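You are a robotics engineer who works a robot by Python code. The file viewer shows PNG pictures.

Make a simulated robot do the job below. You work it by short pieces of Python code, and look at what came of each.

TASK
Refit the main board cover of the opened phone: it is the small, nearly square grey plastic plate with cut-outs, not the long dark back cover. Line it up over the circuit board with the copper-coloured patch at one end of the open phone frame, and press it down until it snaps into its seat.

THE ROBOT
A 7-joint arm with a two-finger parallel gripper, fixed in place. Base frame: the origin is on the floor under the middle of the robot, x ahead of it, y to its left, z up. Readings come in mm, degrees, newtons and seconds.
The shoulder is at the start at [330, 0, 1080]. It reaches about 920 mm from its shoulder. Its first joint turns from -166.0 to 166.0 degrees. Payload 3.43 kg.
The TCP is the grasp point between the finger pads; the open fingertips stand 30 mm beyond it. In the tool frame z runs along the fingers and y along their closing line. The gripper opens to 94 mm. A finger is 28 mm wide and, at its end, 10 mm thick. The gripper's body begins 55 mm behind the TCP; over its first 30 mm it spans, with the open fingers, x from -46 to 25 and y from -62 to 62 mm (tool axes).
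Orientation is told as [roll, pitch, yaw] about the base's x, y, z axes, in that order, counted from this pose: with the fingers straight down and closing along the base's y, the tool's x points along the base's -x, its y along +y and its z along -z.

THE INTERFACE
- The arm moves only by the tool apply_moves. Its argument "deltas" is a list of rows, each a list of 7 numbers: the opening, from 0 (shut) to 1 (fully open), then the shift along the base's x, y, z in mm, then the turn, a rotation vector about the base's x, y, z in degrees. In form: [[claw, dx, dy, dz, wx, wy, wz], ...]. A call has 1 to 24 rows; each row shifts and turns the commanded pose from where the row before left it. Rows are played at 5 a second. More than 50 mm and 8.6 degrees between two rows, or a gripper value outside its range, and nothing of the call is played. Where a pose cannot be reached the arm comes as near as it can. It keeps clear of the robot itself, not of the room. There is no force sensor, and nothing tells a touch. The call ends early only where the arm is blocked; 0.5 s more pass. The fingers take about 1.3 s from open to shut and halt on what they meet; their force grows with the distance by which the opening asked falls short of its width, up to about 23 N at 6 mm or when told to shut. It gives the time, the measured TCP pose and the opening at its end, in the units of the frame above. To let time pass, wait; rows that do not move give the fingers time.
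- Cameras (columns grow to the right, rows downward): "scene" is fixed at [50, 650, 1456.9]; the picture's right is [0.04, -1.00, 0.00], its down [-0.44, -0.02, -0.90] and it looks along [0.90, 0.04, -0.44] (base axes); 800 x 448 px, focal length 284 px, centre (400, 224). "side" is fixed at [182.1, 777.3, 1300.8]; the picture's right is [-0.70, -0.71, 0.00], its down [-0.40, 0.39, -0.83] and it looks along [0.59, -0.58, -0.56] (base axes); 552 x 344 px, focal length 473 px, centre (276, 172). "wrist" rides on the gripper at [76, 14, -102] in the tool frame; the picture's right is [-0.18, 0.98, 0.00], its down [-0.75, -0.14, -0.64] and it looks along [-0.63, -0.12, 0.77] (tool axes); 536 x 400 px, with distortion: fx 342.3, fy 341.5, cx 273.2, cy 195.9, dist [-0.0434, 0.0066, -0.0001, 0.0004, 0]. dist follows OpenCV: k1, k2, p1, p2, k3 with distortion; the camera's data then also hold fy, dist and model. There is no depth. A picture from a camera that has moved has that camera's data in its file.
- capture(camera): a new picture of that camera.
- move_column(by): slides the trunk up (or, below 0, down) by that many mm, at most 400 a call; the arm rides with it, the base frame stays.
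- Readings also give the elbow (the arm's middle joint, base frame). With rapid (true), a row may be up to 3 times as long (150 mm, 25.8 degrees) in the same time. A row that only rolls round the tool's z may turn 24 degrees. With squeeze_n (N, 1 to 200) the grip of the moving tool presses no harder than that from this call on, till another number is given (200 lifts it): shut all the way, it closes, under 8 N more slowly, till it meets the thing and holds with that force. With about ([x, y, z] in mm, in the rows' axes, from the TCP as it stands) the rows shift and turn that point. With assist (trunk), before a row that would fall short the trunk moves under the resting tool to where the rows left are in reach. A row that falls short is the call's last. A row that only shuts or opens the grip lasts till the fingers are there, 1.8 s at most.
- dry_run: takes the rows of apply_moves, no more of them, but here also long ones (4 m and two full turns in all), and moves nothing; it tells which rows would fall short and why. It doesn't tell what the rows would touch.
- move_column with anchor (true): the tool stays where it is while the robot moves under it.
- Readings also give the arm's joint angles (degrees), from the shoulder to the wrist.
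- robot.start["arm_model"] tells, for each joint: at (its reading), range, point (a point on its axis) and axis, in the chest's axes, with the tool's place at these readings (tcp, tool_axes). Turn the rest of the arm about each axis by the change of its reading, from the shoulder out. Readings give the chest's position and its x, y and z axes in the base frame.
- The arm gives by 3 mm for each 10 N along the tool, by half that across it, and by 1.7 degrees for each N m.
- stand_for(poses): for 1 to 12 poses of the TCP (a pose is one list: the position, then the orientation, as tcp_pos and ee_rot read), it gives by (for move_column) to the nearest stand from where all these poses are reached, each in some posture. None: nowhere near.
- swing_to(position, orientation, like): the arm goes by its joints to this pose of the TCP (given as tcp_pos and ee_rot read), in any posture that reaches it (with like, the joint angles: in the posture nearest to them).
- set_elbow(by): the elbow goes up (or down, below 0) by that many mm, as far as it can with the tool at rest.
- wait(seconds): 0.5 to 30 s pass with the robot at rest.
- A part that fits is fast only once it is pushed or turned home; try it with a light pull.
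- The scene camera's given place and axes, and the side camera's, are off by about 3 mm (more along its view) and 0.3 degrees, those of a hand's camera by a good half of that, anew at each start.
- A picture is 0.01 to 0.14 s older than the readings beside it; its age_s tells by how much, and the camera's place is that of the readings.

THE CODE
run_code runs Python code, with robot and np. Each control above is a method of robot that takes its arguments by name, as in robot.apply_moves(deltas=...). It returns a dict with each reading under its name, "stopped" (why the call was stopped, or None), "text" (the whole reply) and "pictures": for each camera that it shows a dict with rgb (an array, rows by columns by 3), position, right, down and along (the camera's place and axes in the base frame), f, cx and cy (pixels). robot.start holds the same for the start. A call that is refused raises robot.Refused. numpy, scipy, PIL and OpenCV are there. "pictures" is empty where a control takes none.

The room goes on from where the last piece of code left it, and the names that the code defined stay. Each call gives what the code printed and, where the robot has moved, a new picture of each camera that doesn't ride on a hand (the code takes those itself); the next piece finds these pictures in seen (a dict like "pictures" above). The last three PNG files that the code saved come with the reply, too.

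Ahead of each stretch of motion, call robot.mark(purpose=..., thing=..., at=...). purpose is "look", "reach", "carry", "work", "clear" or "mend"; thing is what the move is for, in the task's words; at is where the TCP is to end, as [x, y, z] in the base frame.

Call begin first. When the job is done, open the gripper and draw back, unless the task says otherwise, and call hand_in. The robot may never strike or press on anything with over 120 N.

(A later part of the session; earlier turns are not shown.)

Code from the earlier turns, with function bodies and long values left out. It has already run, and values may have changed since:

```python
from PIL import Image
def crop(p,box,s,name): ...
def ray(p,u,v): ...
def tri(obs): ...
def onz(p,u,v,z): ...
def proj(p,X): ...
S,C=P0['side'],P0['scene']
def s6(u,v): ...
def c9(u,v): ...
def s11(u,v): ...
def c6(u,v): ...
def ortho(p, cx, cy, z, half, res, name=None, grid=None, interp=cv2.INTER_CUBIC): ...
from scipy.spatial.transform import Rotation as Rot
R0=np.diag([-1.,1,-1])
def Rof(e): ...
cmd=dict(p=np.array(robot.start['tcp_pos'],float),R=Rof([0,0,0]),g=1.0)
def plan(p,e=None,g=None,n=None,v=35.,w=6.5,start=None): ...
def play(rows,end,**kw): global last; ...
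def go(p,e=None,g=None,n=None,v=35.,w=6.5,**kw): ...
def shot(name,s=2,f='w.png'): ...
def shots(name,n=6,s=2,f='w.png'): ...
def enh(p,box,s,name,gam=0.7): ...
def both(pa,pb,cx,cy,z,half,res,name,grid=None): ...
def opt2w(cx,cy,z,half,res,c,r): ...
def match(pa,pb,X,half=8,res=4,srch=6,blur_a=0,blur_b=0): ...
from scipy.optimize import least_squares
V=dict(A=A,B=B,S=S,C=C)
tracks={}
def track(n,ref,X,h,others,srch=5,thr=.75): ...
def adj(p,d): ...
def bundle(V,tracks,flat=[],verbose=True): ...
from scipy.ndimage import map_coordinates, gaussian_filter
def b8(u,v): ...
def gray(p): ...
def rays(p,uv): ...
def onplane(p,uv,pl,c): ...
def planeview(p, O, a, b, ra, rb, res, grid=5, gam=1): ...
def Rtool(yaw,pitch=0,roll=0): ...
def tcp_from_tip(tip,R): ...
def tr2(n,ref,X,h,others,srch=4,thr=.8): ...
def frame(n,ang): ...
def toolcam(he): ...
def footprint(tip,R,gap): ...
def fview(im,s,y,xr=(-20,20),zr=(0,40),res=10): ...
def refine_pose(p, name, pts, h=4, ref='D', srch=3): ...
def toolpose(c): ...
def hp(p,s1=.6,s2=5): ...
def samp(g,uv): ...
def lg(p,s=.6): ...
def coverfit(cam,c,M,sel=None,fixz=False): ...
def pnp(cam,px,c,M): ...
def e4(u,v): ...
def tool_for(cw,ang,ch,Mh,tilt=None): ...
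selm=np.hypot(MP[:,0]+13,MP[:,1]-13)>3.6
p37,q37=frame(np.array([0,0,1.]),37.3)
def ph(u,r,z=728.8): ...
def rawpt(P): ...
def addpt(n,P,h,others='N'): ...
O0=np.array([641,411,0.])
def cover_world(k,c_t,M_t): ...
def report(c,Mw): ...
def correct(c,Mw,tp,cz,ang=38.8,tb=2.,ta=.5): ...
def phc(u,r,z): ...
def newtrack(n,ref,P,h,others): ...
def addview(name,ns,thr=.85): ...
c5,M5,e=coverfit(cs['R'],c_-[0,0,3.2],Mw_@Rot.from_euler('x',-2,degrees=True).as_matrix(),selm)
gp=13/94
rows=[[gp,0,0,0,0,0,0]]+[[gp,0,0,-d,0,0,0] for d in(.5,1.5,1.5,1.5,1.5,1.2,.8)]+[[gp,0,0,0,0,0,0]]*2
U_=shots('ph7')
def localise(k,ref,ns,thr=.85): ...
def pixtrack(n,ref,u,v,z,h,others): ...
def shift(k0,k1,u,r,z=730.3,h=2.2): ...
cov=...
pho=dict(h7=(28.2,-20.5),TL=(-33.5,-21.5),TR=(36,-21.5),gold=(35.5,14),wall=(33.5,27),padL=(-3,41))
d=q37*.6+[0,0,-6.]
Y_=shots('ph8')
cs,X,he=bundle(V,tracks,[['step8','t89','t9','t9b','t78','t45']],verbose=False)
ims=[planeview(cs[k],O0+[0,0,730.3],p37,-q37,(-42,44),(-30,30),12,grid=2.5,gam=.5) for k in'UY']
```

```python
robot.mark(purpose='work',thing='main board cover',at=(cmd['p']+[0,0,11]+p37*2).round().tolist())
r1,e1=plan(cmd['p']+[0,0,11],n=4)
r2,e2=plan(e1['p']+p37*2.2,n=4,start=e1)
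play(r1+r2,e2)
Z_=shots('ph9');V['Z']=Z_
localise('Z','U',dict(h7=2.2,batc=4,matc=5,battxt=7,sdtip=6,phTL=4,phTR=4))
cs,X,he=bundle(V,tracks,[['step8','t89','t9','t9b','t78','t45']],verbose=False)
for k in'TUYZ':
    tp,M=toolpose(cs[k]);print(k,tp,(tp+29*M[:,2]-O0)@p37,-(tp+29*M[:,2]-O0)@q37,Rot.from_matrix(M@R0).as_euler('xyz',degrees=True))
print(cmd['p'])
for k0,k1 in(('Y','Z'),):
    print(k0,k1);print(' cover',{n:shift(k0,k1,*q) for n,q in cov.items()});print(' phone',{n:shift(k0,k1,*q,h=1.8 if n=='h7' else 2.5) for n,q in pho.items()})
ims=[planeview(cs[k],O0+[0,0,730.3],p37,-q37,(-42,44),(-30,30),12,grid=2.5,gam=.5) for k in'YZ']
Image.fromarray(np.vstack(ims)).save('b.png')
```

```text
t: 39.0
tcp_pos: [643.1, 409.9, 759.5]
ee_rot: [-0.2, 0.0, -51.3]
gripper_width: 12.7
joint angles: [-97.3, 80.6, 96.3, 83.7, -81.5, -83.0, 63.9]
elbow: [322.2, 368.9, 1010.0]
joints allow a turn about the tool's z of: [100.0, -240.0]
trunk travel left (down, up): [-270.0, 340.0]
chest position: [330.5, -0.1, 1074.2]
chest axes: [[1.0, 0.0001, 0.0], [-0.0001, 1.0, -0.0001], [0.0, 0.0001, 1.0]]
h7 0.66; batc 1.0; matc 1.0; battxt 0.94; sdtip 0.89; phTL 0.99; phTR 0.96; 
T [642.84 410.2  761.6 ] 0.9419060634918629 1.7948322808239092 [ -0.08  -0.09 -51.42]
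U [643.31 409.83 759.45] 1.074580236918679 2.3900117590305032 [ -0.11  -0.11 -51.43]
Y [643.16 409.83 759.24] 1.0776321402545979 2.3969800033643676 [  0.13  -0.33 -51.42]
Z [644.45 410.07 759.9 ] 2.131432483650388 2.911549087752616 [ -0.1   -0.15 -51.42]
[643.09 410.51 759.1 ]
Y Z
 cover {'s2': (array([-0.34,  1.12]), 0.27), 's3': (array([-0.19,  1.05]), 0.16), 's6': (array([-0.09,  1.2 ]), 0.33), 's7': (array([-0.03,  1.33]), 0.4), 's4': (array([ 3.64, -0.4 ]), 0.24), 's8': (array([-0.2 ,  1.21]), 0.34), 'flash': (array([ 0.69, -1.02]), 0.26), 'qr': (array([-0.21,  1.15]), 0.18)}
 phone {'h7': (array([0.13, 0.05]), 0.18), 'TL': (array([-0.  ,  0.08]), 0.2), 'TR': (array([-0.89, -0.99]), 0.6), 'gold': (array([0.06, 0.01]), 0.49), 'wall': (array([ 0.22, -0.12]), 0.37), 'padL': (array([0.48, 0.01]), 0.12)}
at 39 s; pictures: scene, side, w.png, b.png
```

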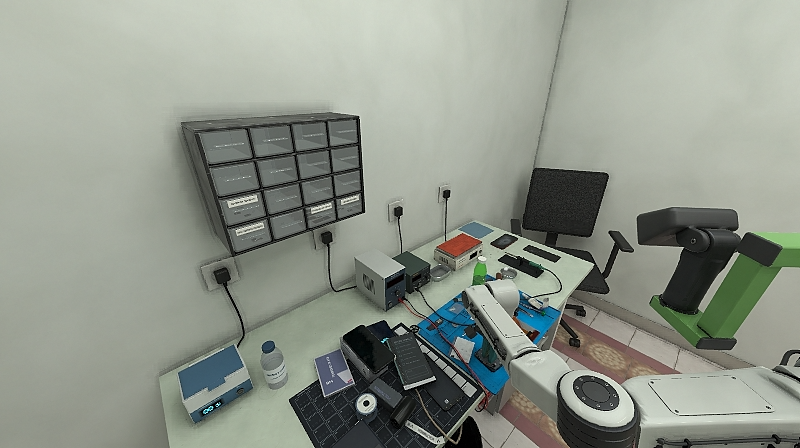

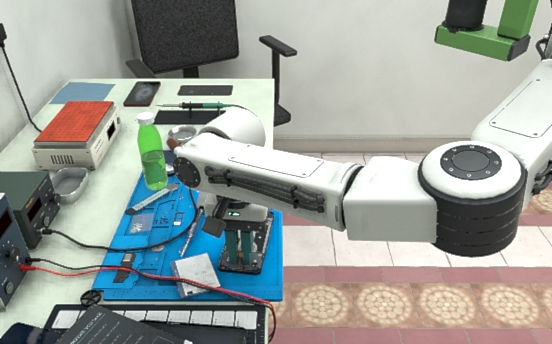

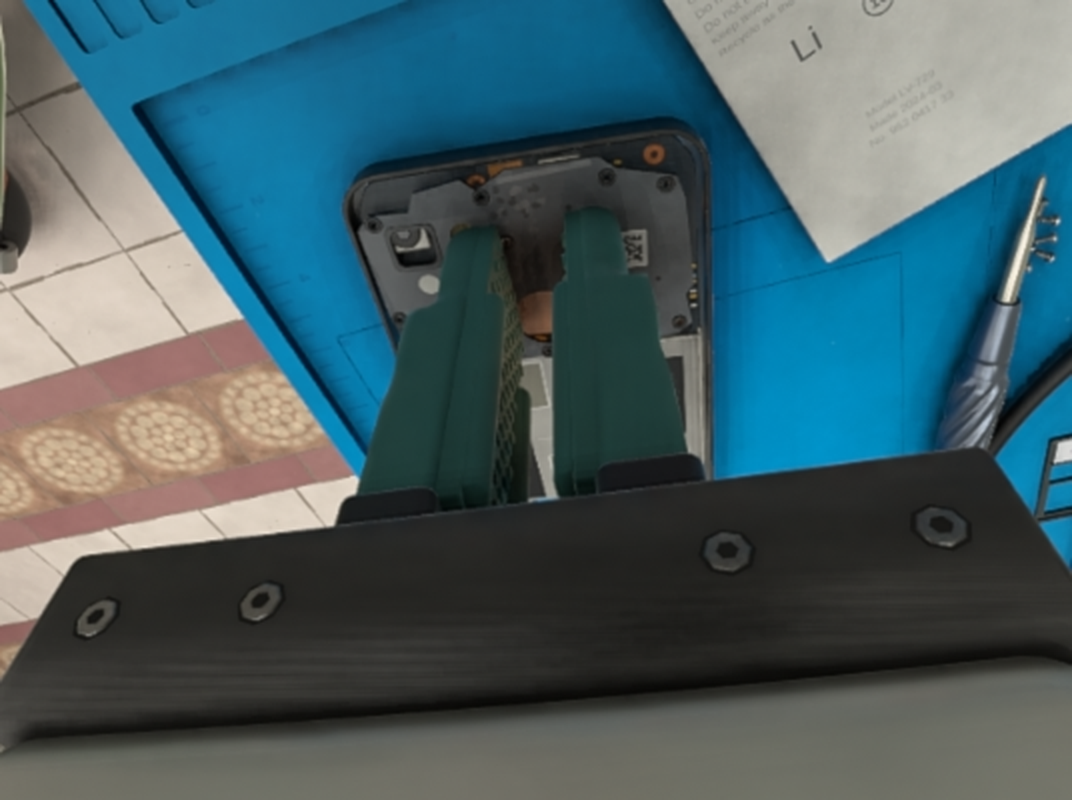

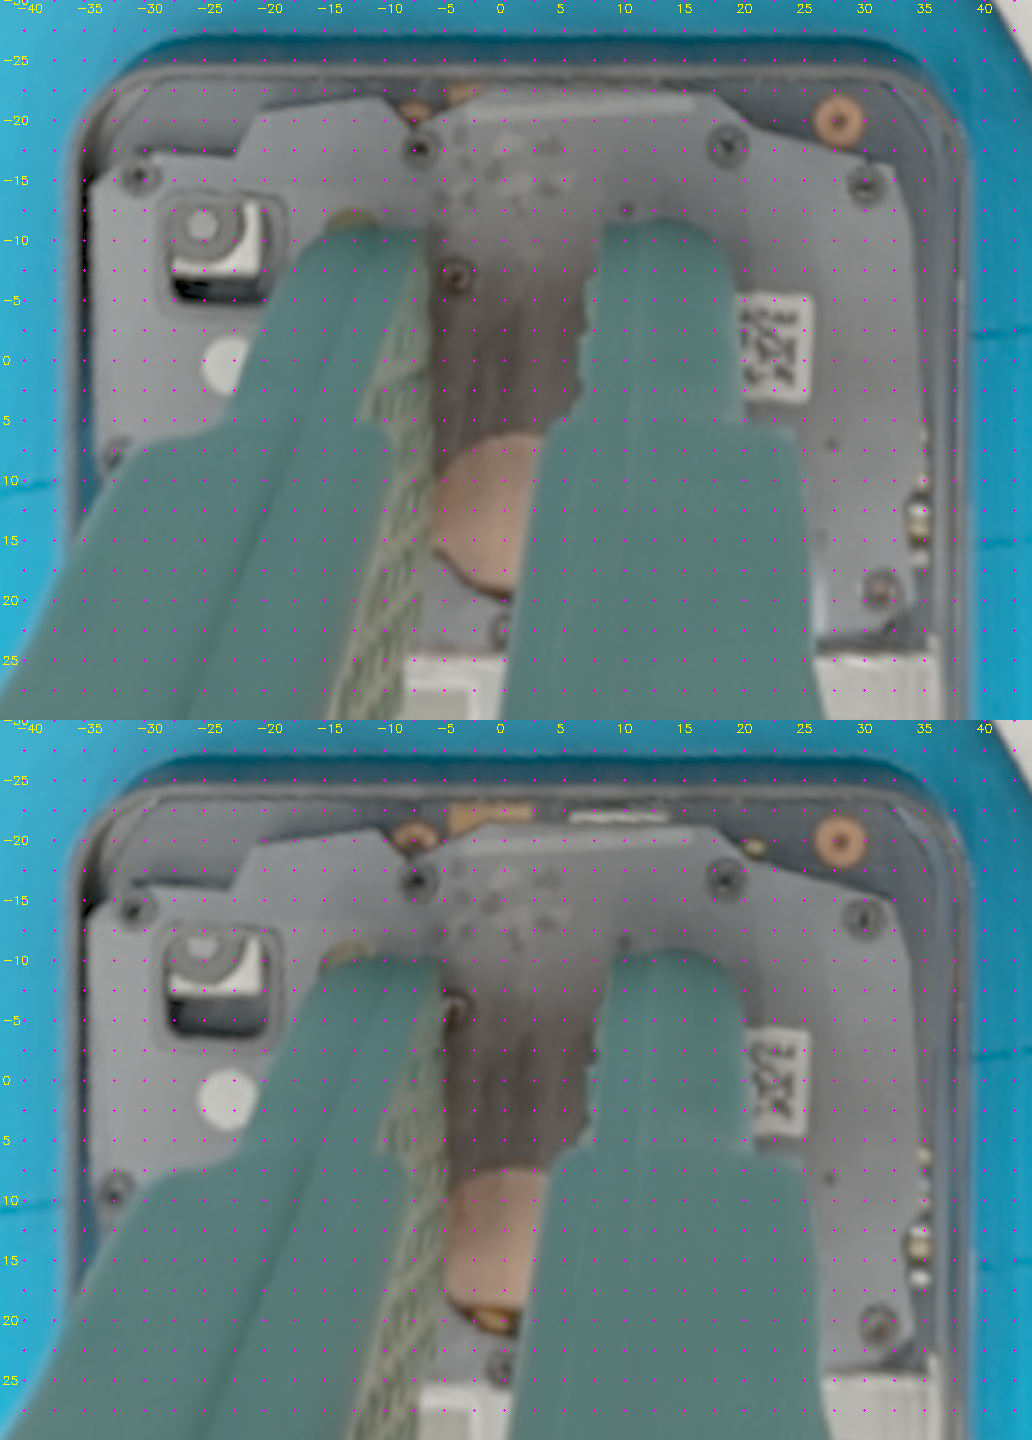

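```python
robot.mark(purpose='clear',thing='main board cover',at=(cmd['p']+[0,0,25]).round().tolist())
rows=[[gp,0,0,2,0,0,0],[gp,0,0,4,0,0,0]]+[[1.0,0,0,d,0,0,0] for d in(5,5,4,3,1.5,.5)]
play(rows,dict(p=cmd['p']+[0,0,25],g=1.0))
AA=shots('ph10');V['AA']=AA
localise('AA','R',dict(dotL=3,dotB=3,dot1=3,qr2=4.5,pad3=9,padL=6,padR=6,batc=4,matc=5,battxt=7,phTL=4,phTR=4))
cs,X,he=bundle(V,tracks,[['step8','t89','t9','t9b','t78','t45']],verbose=False)
c5,M5,e=coverfit(cs['R'],c5,M5,selm);report(c5,M5);print(e)
c6,M6,e=coverfit(cs['AA'],c5-q37*1.5,M5,selm);report(c6,M6);print(e)
for k0,k1 in(('Z','AA'),('R','AA')):
    print(k0,k1);print(' cover',{n:shift(k0,k1,q[0],q[1]+1) for n,q in cov.items() if n in('s2','s3','s6','s7','s8','qr')});print(' phone',{n:shift(k0,k1,*q,h=1.8 if n=='h7' else 2.5) for n,q in pho.items()})
ims=[planeview(cs[k],O0+[0,0,730.3],p37,-q37,(-42,44),(-30,32),12,grid=2.5,gam=.5) for k in('R','AA')]
Image.fromarray(np.vstack(ims)).save('b.png')
enh(AA,(160,30,380,200),5,'a.png')
```

```text
t: 40.9
tcp_pos: [643.4, 410.7, 782.9]
ee_rot: [-0.2, 0.0, -51.3]
gripper_width: 93.7
joint angles: [-97.6, 82.2, 94.5, 84.7, -82.8, -84.9, 63.7]
elbow: [317.9, 370.8, 1022.4]
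joints allow a turn about the tool's z of: [100.0, -240.0]
trunk travel left (down, up): [-270.0, 340.0]
chest position: [330.6, -0.0, 1074.1]
chest axes: [[1.0, 0.0, -0.0001], [0.0, 1.0, -0.0002], [0.0001, 0.0002, 1.0]]
dotL 1.0; dotB 0.99; dot1 0.99; qr2 0.94; pad3 0.99; padL 0.99; padR 0.99; batc 0.45; matc 0.99; battxt 0.89; phTL 0.96; phTR 0.89; 
cover u 0.61 r 2.30 z 730.54 ang 38.72 tilt_a 0.62 tilt_b 0.29
0.04098242099135347
cover u 0.23 r 3.60 z 730.71 ang 38.35 tilt_a 0.09 tilt_b 0.01
0.034423125382650334
Z AA
 cover {'s2': (array([ 0.2 , -0.17]), 0.27), 's3': (array([0.18, 0.03]), 0.21), 's6': (array([ 0.12, -0.04]), 0.28), 's7': (array([-0.03, -0.08]), 0.38), 's8': (array([-0.01, -0.22]), 0.23), 'qr': (array([ 0.03, -0.09]), 0.27)}
 phone {'h7': (array([0.04, 0.04]), 0.17), 'TL': (array([ 0.21, -0.26]), 0.2), 'TR': (array([ 0.16, -0.03]), 0.64), 'gold': (array([0.04, 0.1 ]), 0.32), 'wall': (array([-0.15, -0.09]), 0.4), 'padL': (array([-0.  , -0.28]), 0.55)}
R AA
 cover {'s2': (array([-0.43,  1.36]), 0.21), 's3': (array([-0.38,  1.08]), 0.36), 's6': (array([-0.05,  1.4 ]), 0.3), 's7': (array([-0.4 ,  1.38]), 0.24), 's8': (array([-0.37,  1.33]), 0.28), 'qr': (array([-0.34,  1.31]), 0.18)}
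 phone {'h7': (array([0.12, 0.03]), 0.17), 'TL': (array([ 0.24, -0.33]), 0.2), 'TR': (array([0.36, 0.35]), 0.63), 'gold': (array([-0.04,  0.08]), 0.73), 'wall': (array([ 0.16, -0.07]), 0.34), 'padL': (array([-0.02,  0.36]), 0.1)}
at 41 s; pictures: scene, side, w.png, b.png, a.png
```

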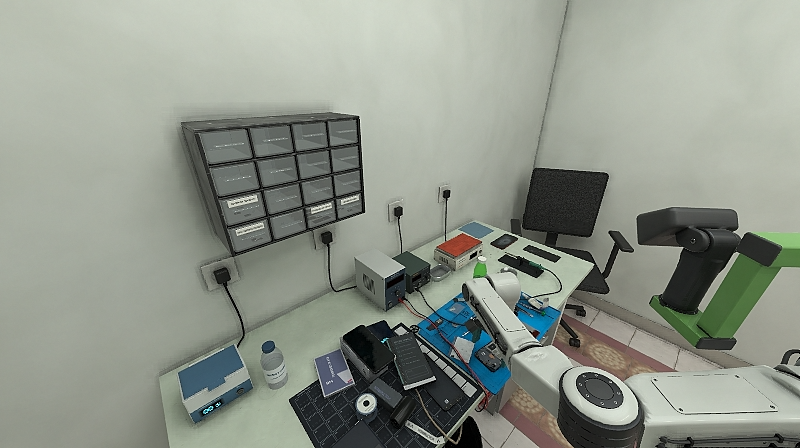

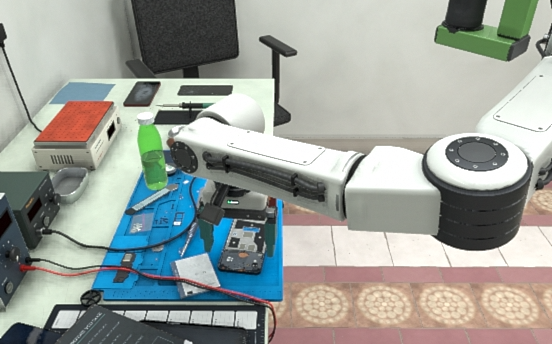

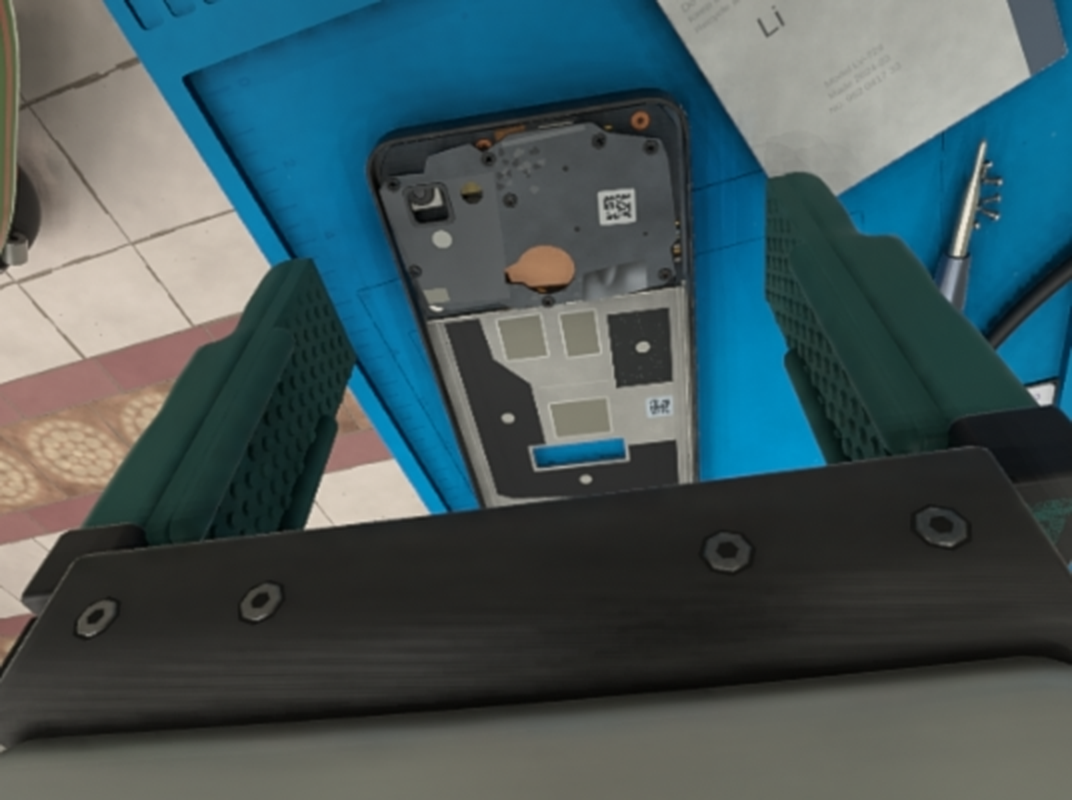

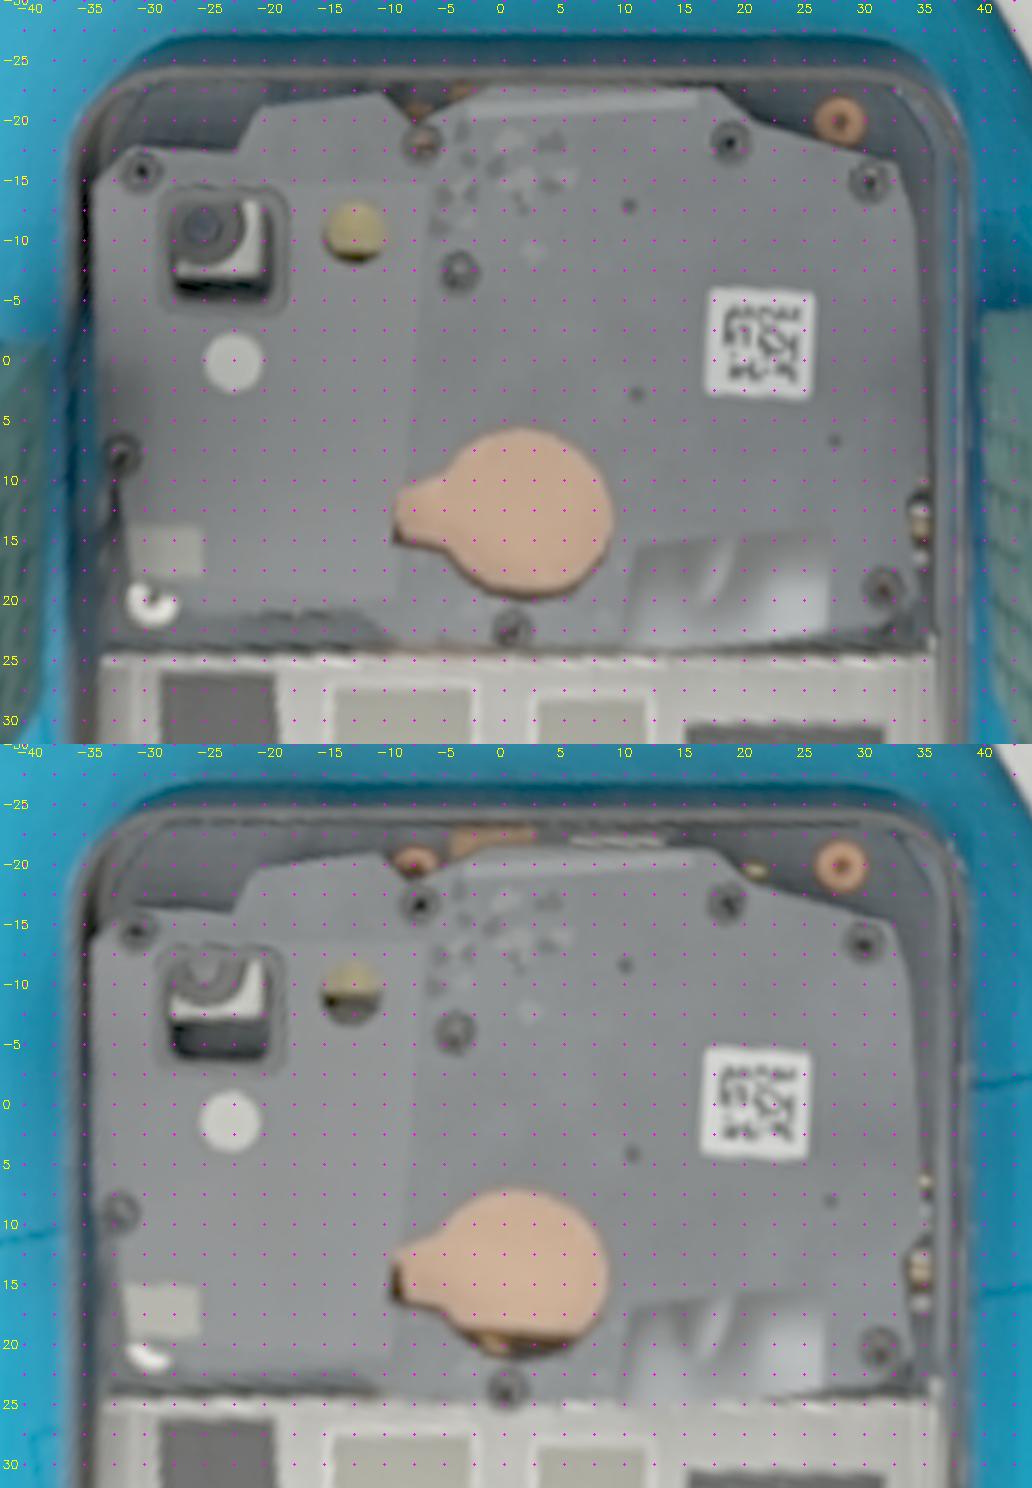

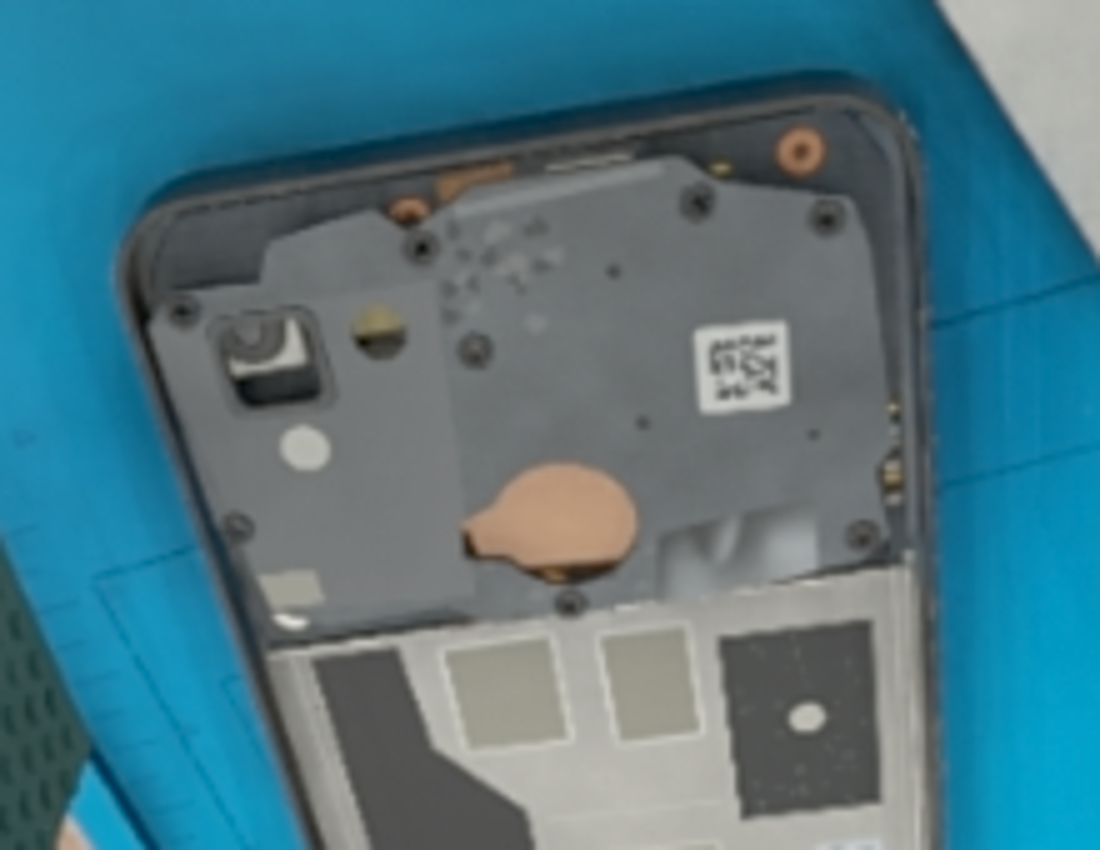

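```python
tg=np.array([585,350,890.])
robot.mark(purpose='clear',thing='main board cover',at=tg.tolist())
rows,end=plan(tg,v=30)
print(robot.dry_run(deltas=rows)['text'])
play(rows,end)
s_=robot.capture(camera='side')['pictures']['side'];c_=robot.capture(camera='scene')['pictures']['scene']
box=(0,120,300,344)
a=Image.fromarray(S['rgb']).crop(box).resize((750,560),Image.LANCZOS);b=Image.fromarray(s_['rgb']).crop(box).resize((750,560),Image.LANCZOS)
box=(280,240,580,448)
c=Image.fromarray(C['rgb']).crop(box).resize((750,520),Image.LANCZOS);d=Image.fromarray(c_['rgb']).crop(box).resize((750,520),Image.LANCZOS)
Image.fromarray(np.vstack([np.hstack([a,b]),np.hstack([c,d])])).save('a.png')
```

```text
every row is in reach
t: 42.7
tcp_pos: [586.8, 350.8, 888.3]
ee_rot: [-0.1, 0.1, -51.3]
gripper_width: 93.7
joint angles: [-107.1, 92.0, 87.7, 104.7, -92.6, -91.8, 53.7]
elbow: [256.6, 364.1, 1082.3]
joints allow a turn about the tool's z of: [110.0, -220.0]
trunk travel left (down, up): [-270.0, 340.0]
chest position: [330.1, -0.2, 1067.4]
chest axes: [[1.0, 0.0, -0.0002], [0.0, 1.0, -0.0002], [0.0002, 0.0002, 1.0]]
at 43 s; pictures: scene, side, a.png
```

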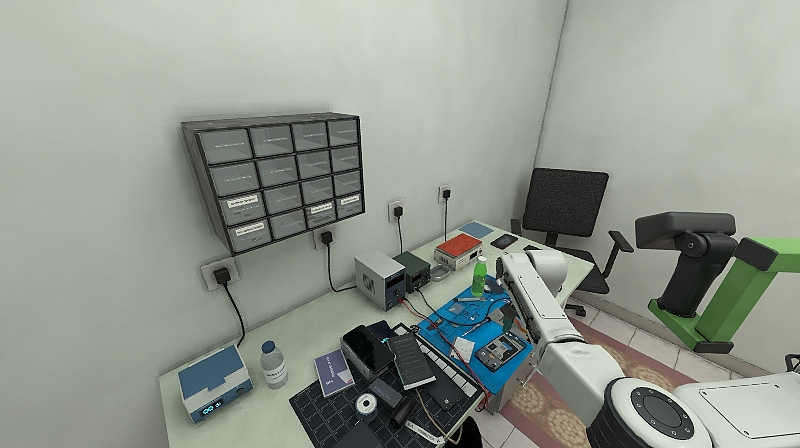

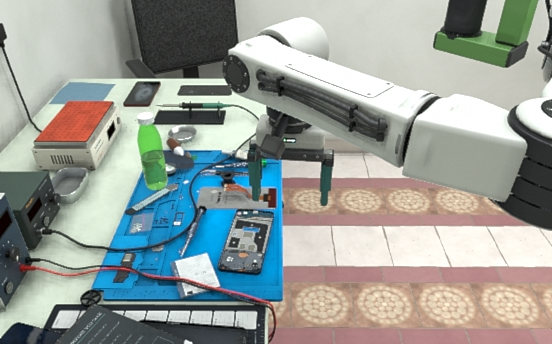

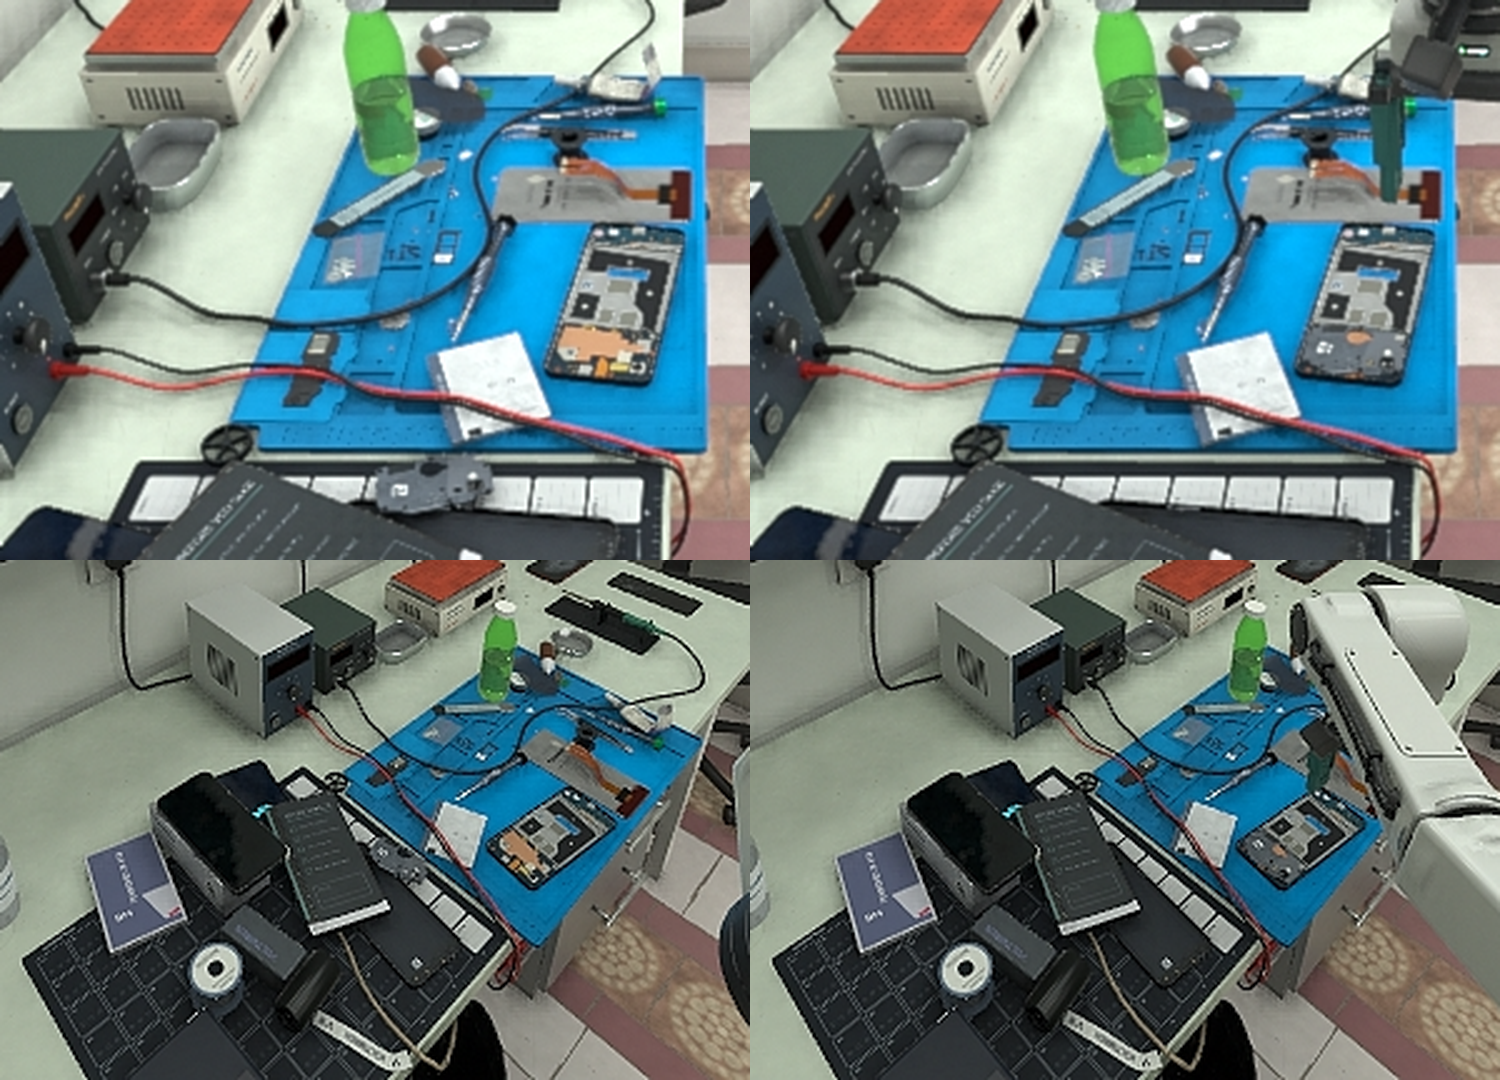

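Request:
hand_in()

```text
Handed in.
```

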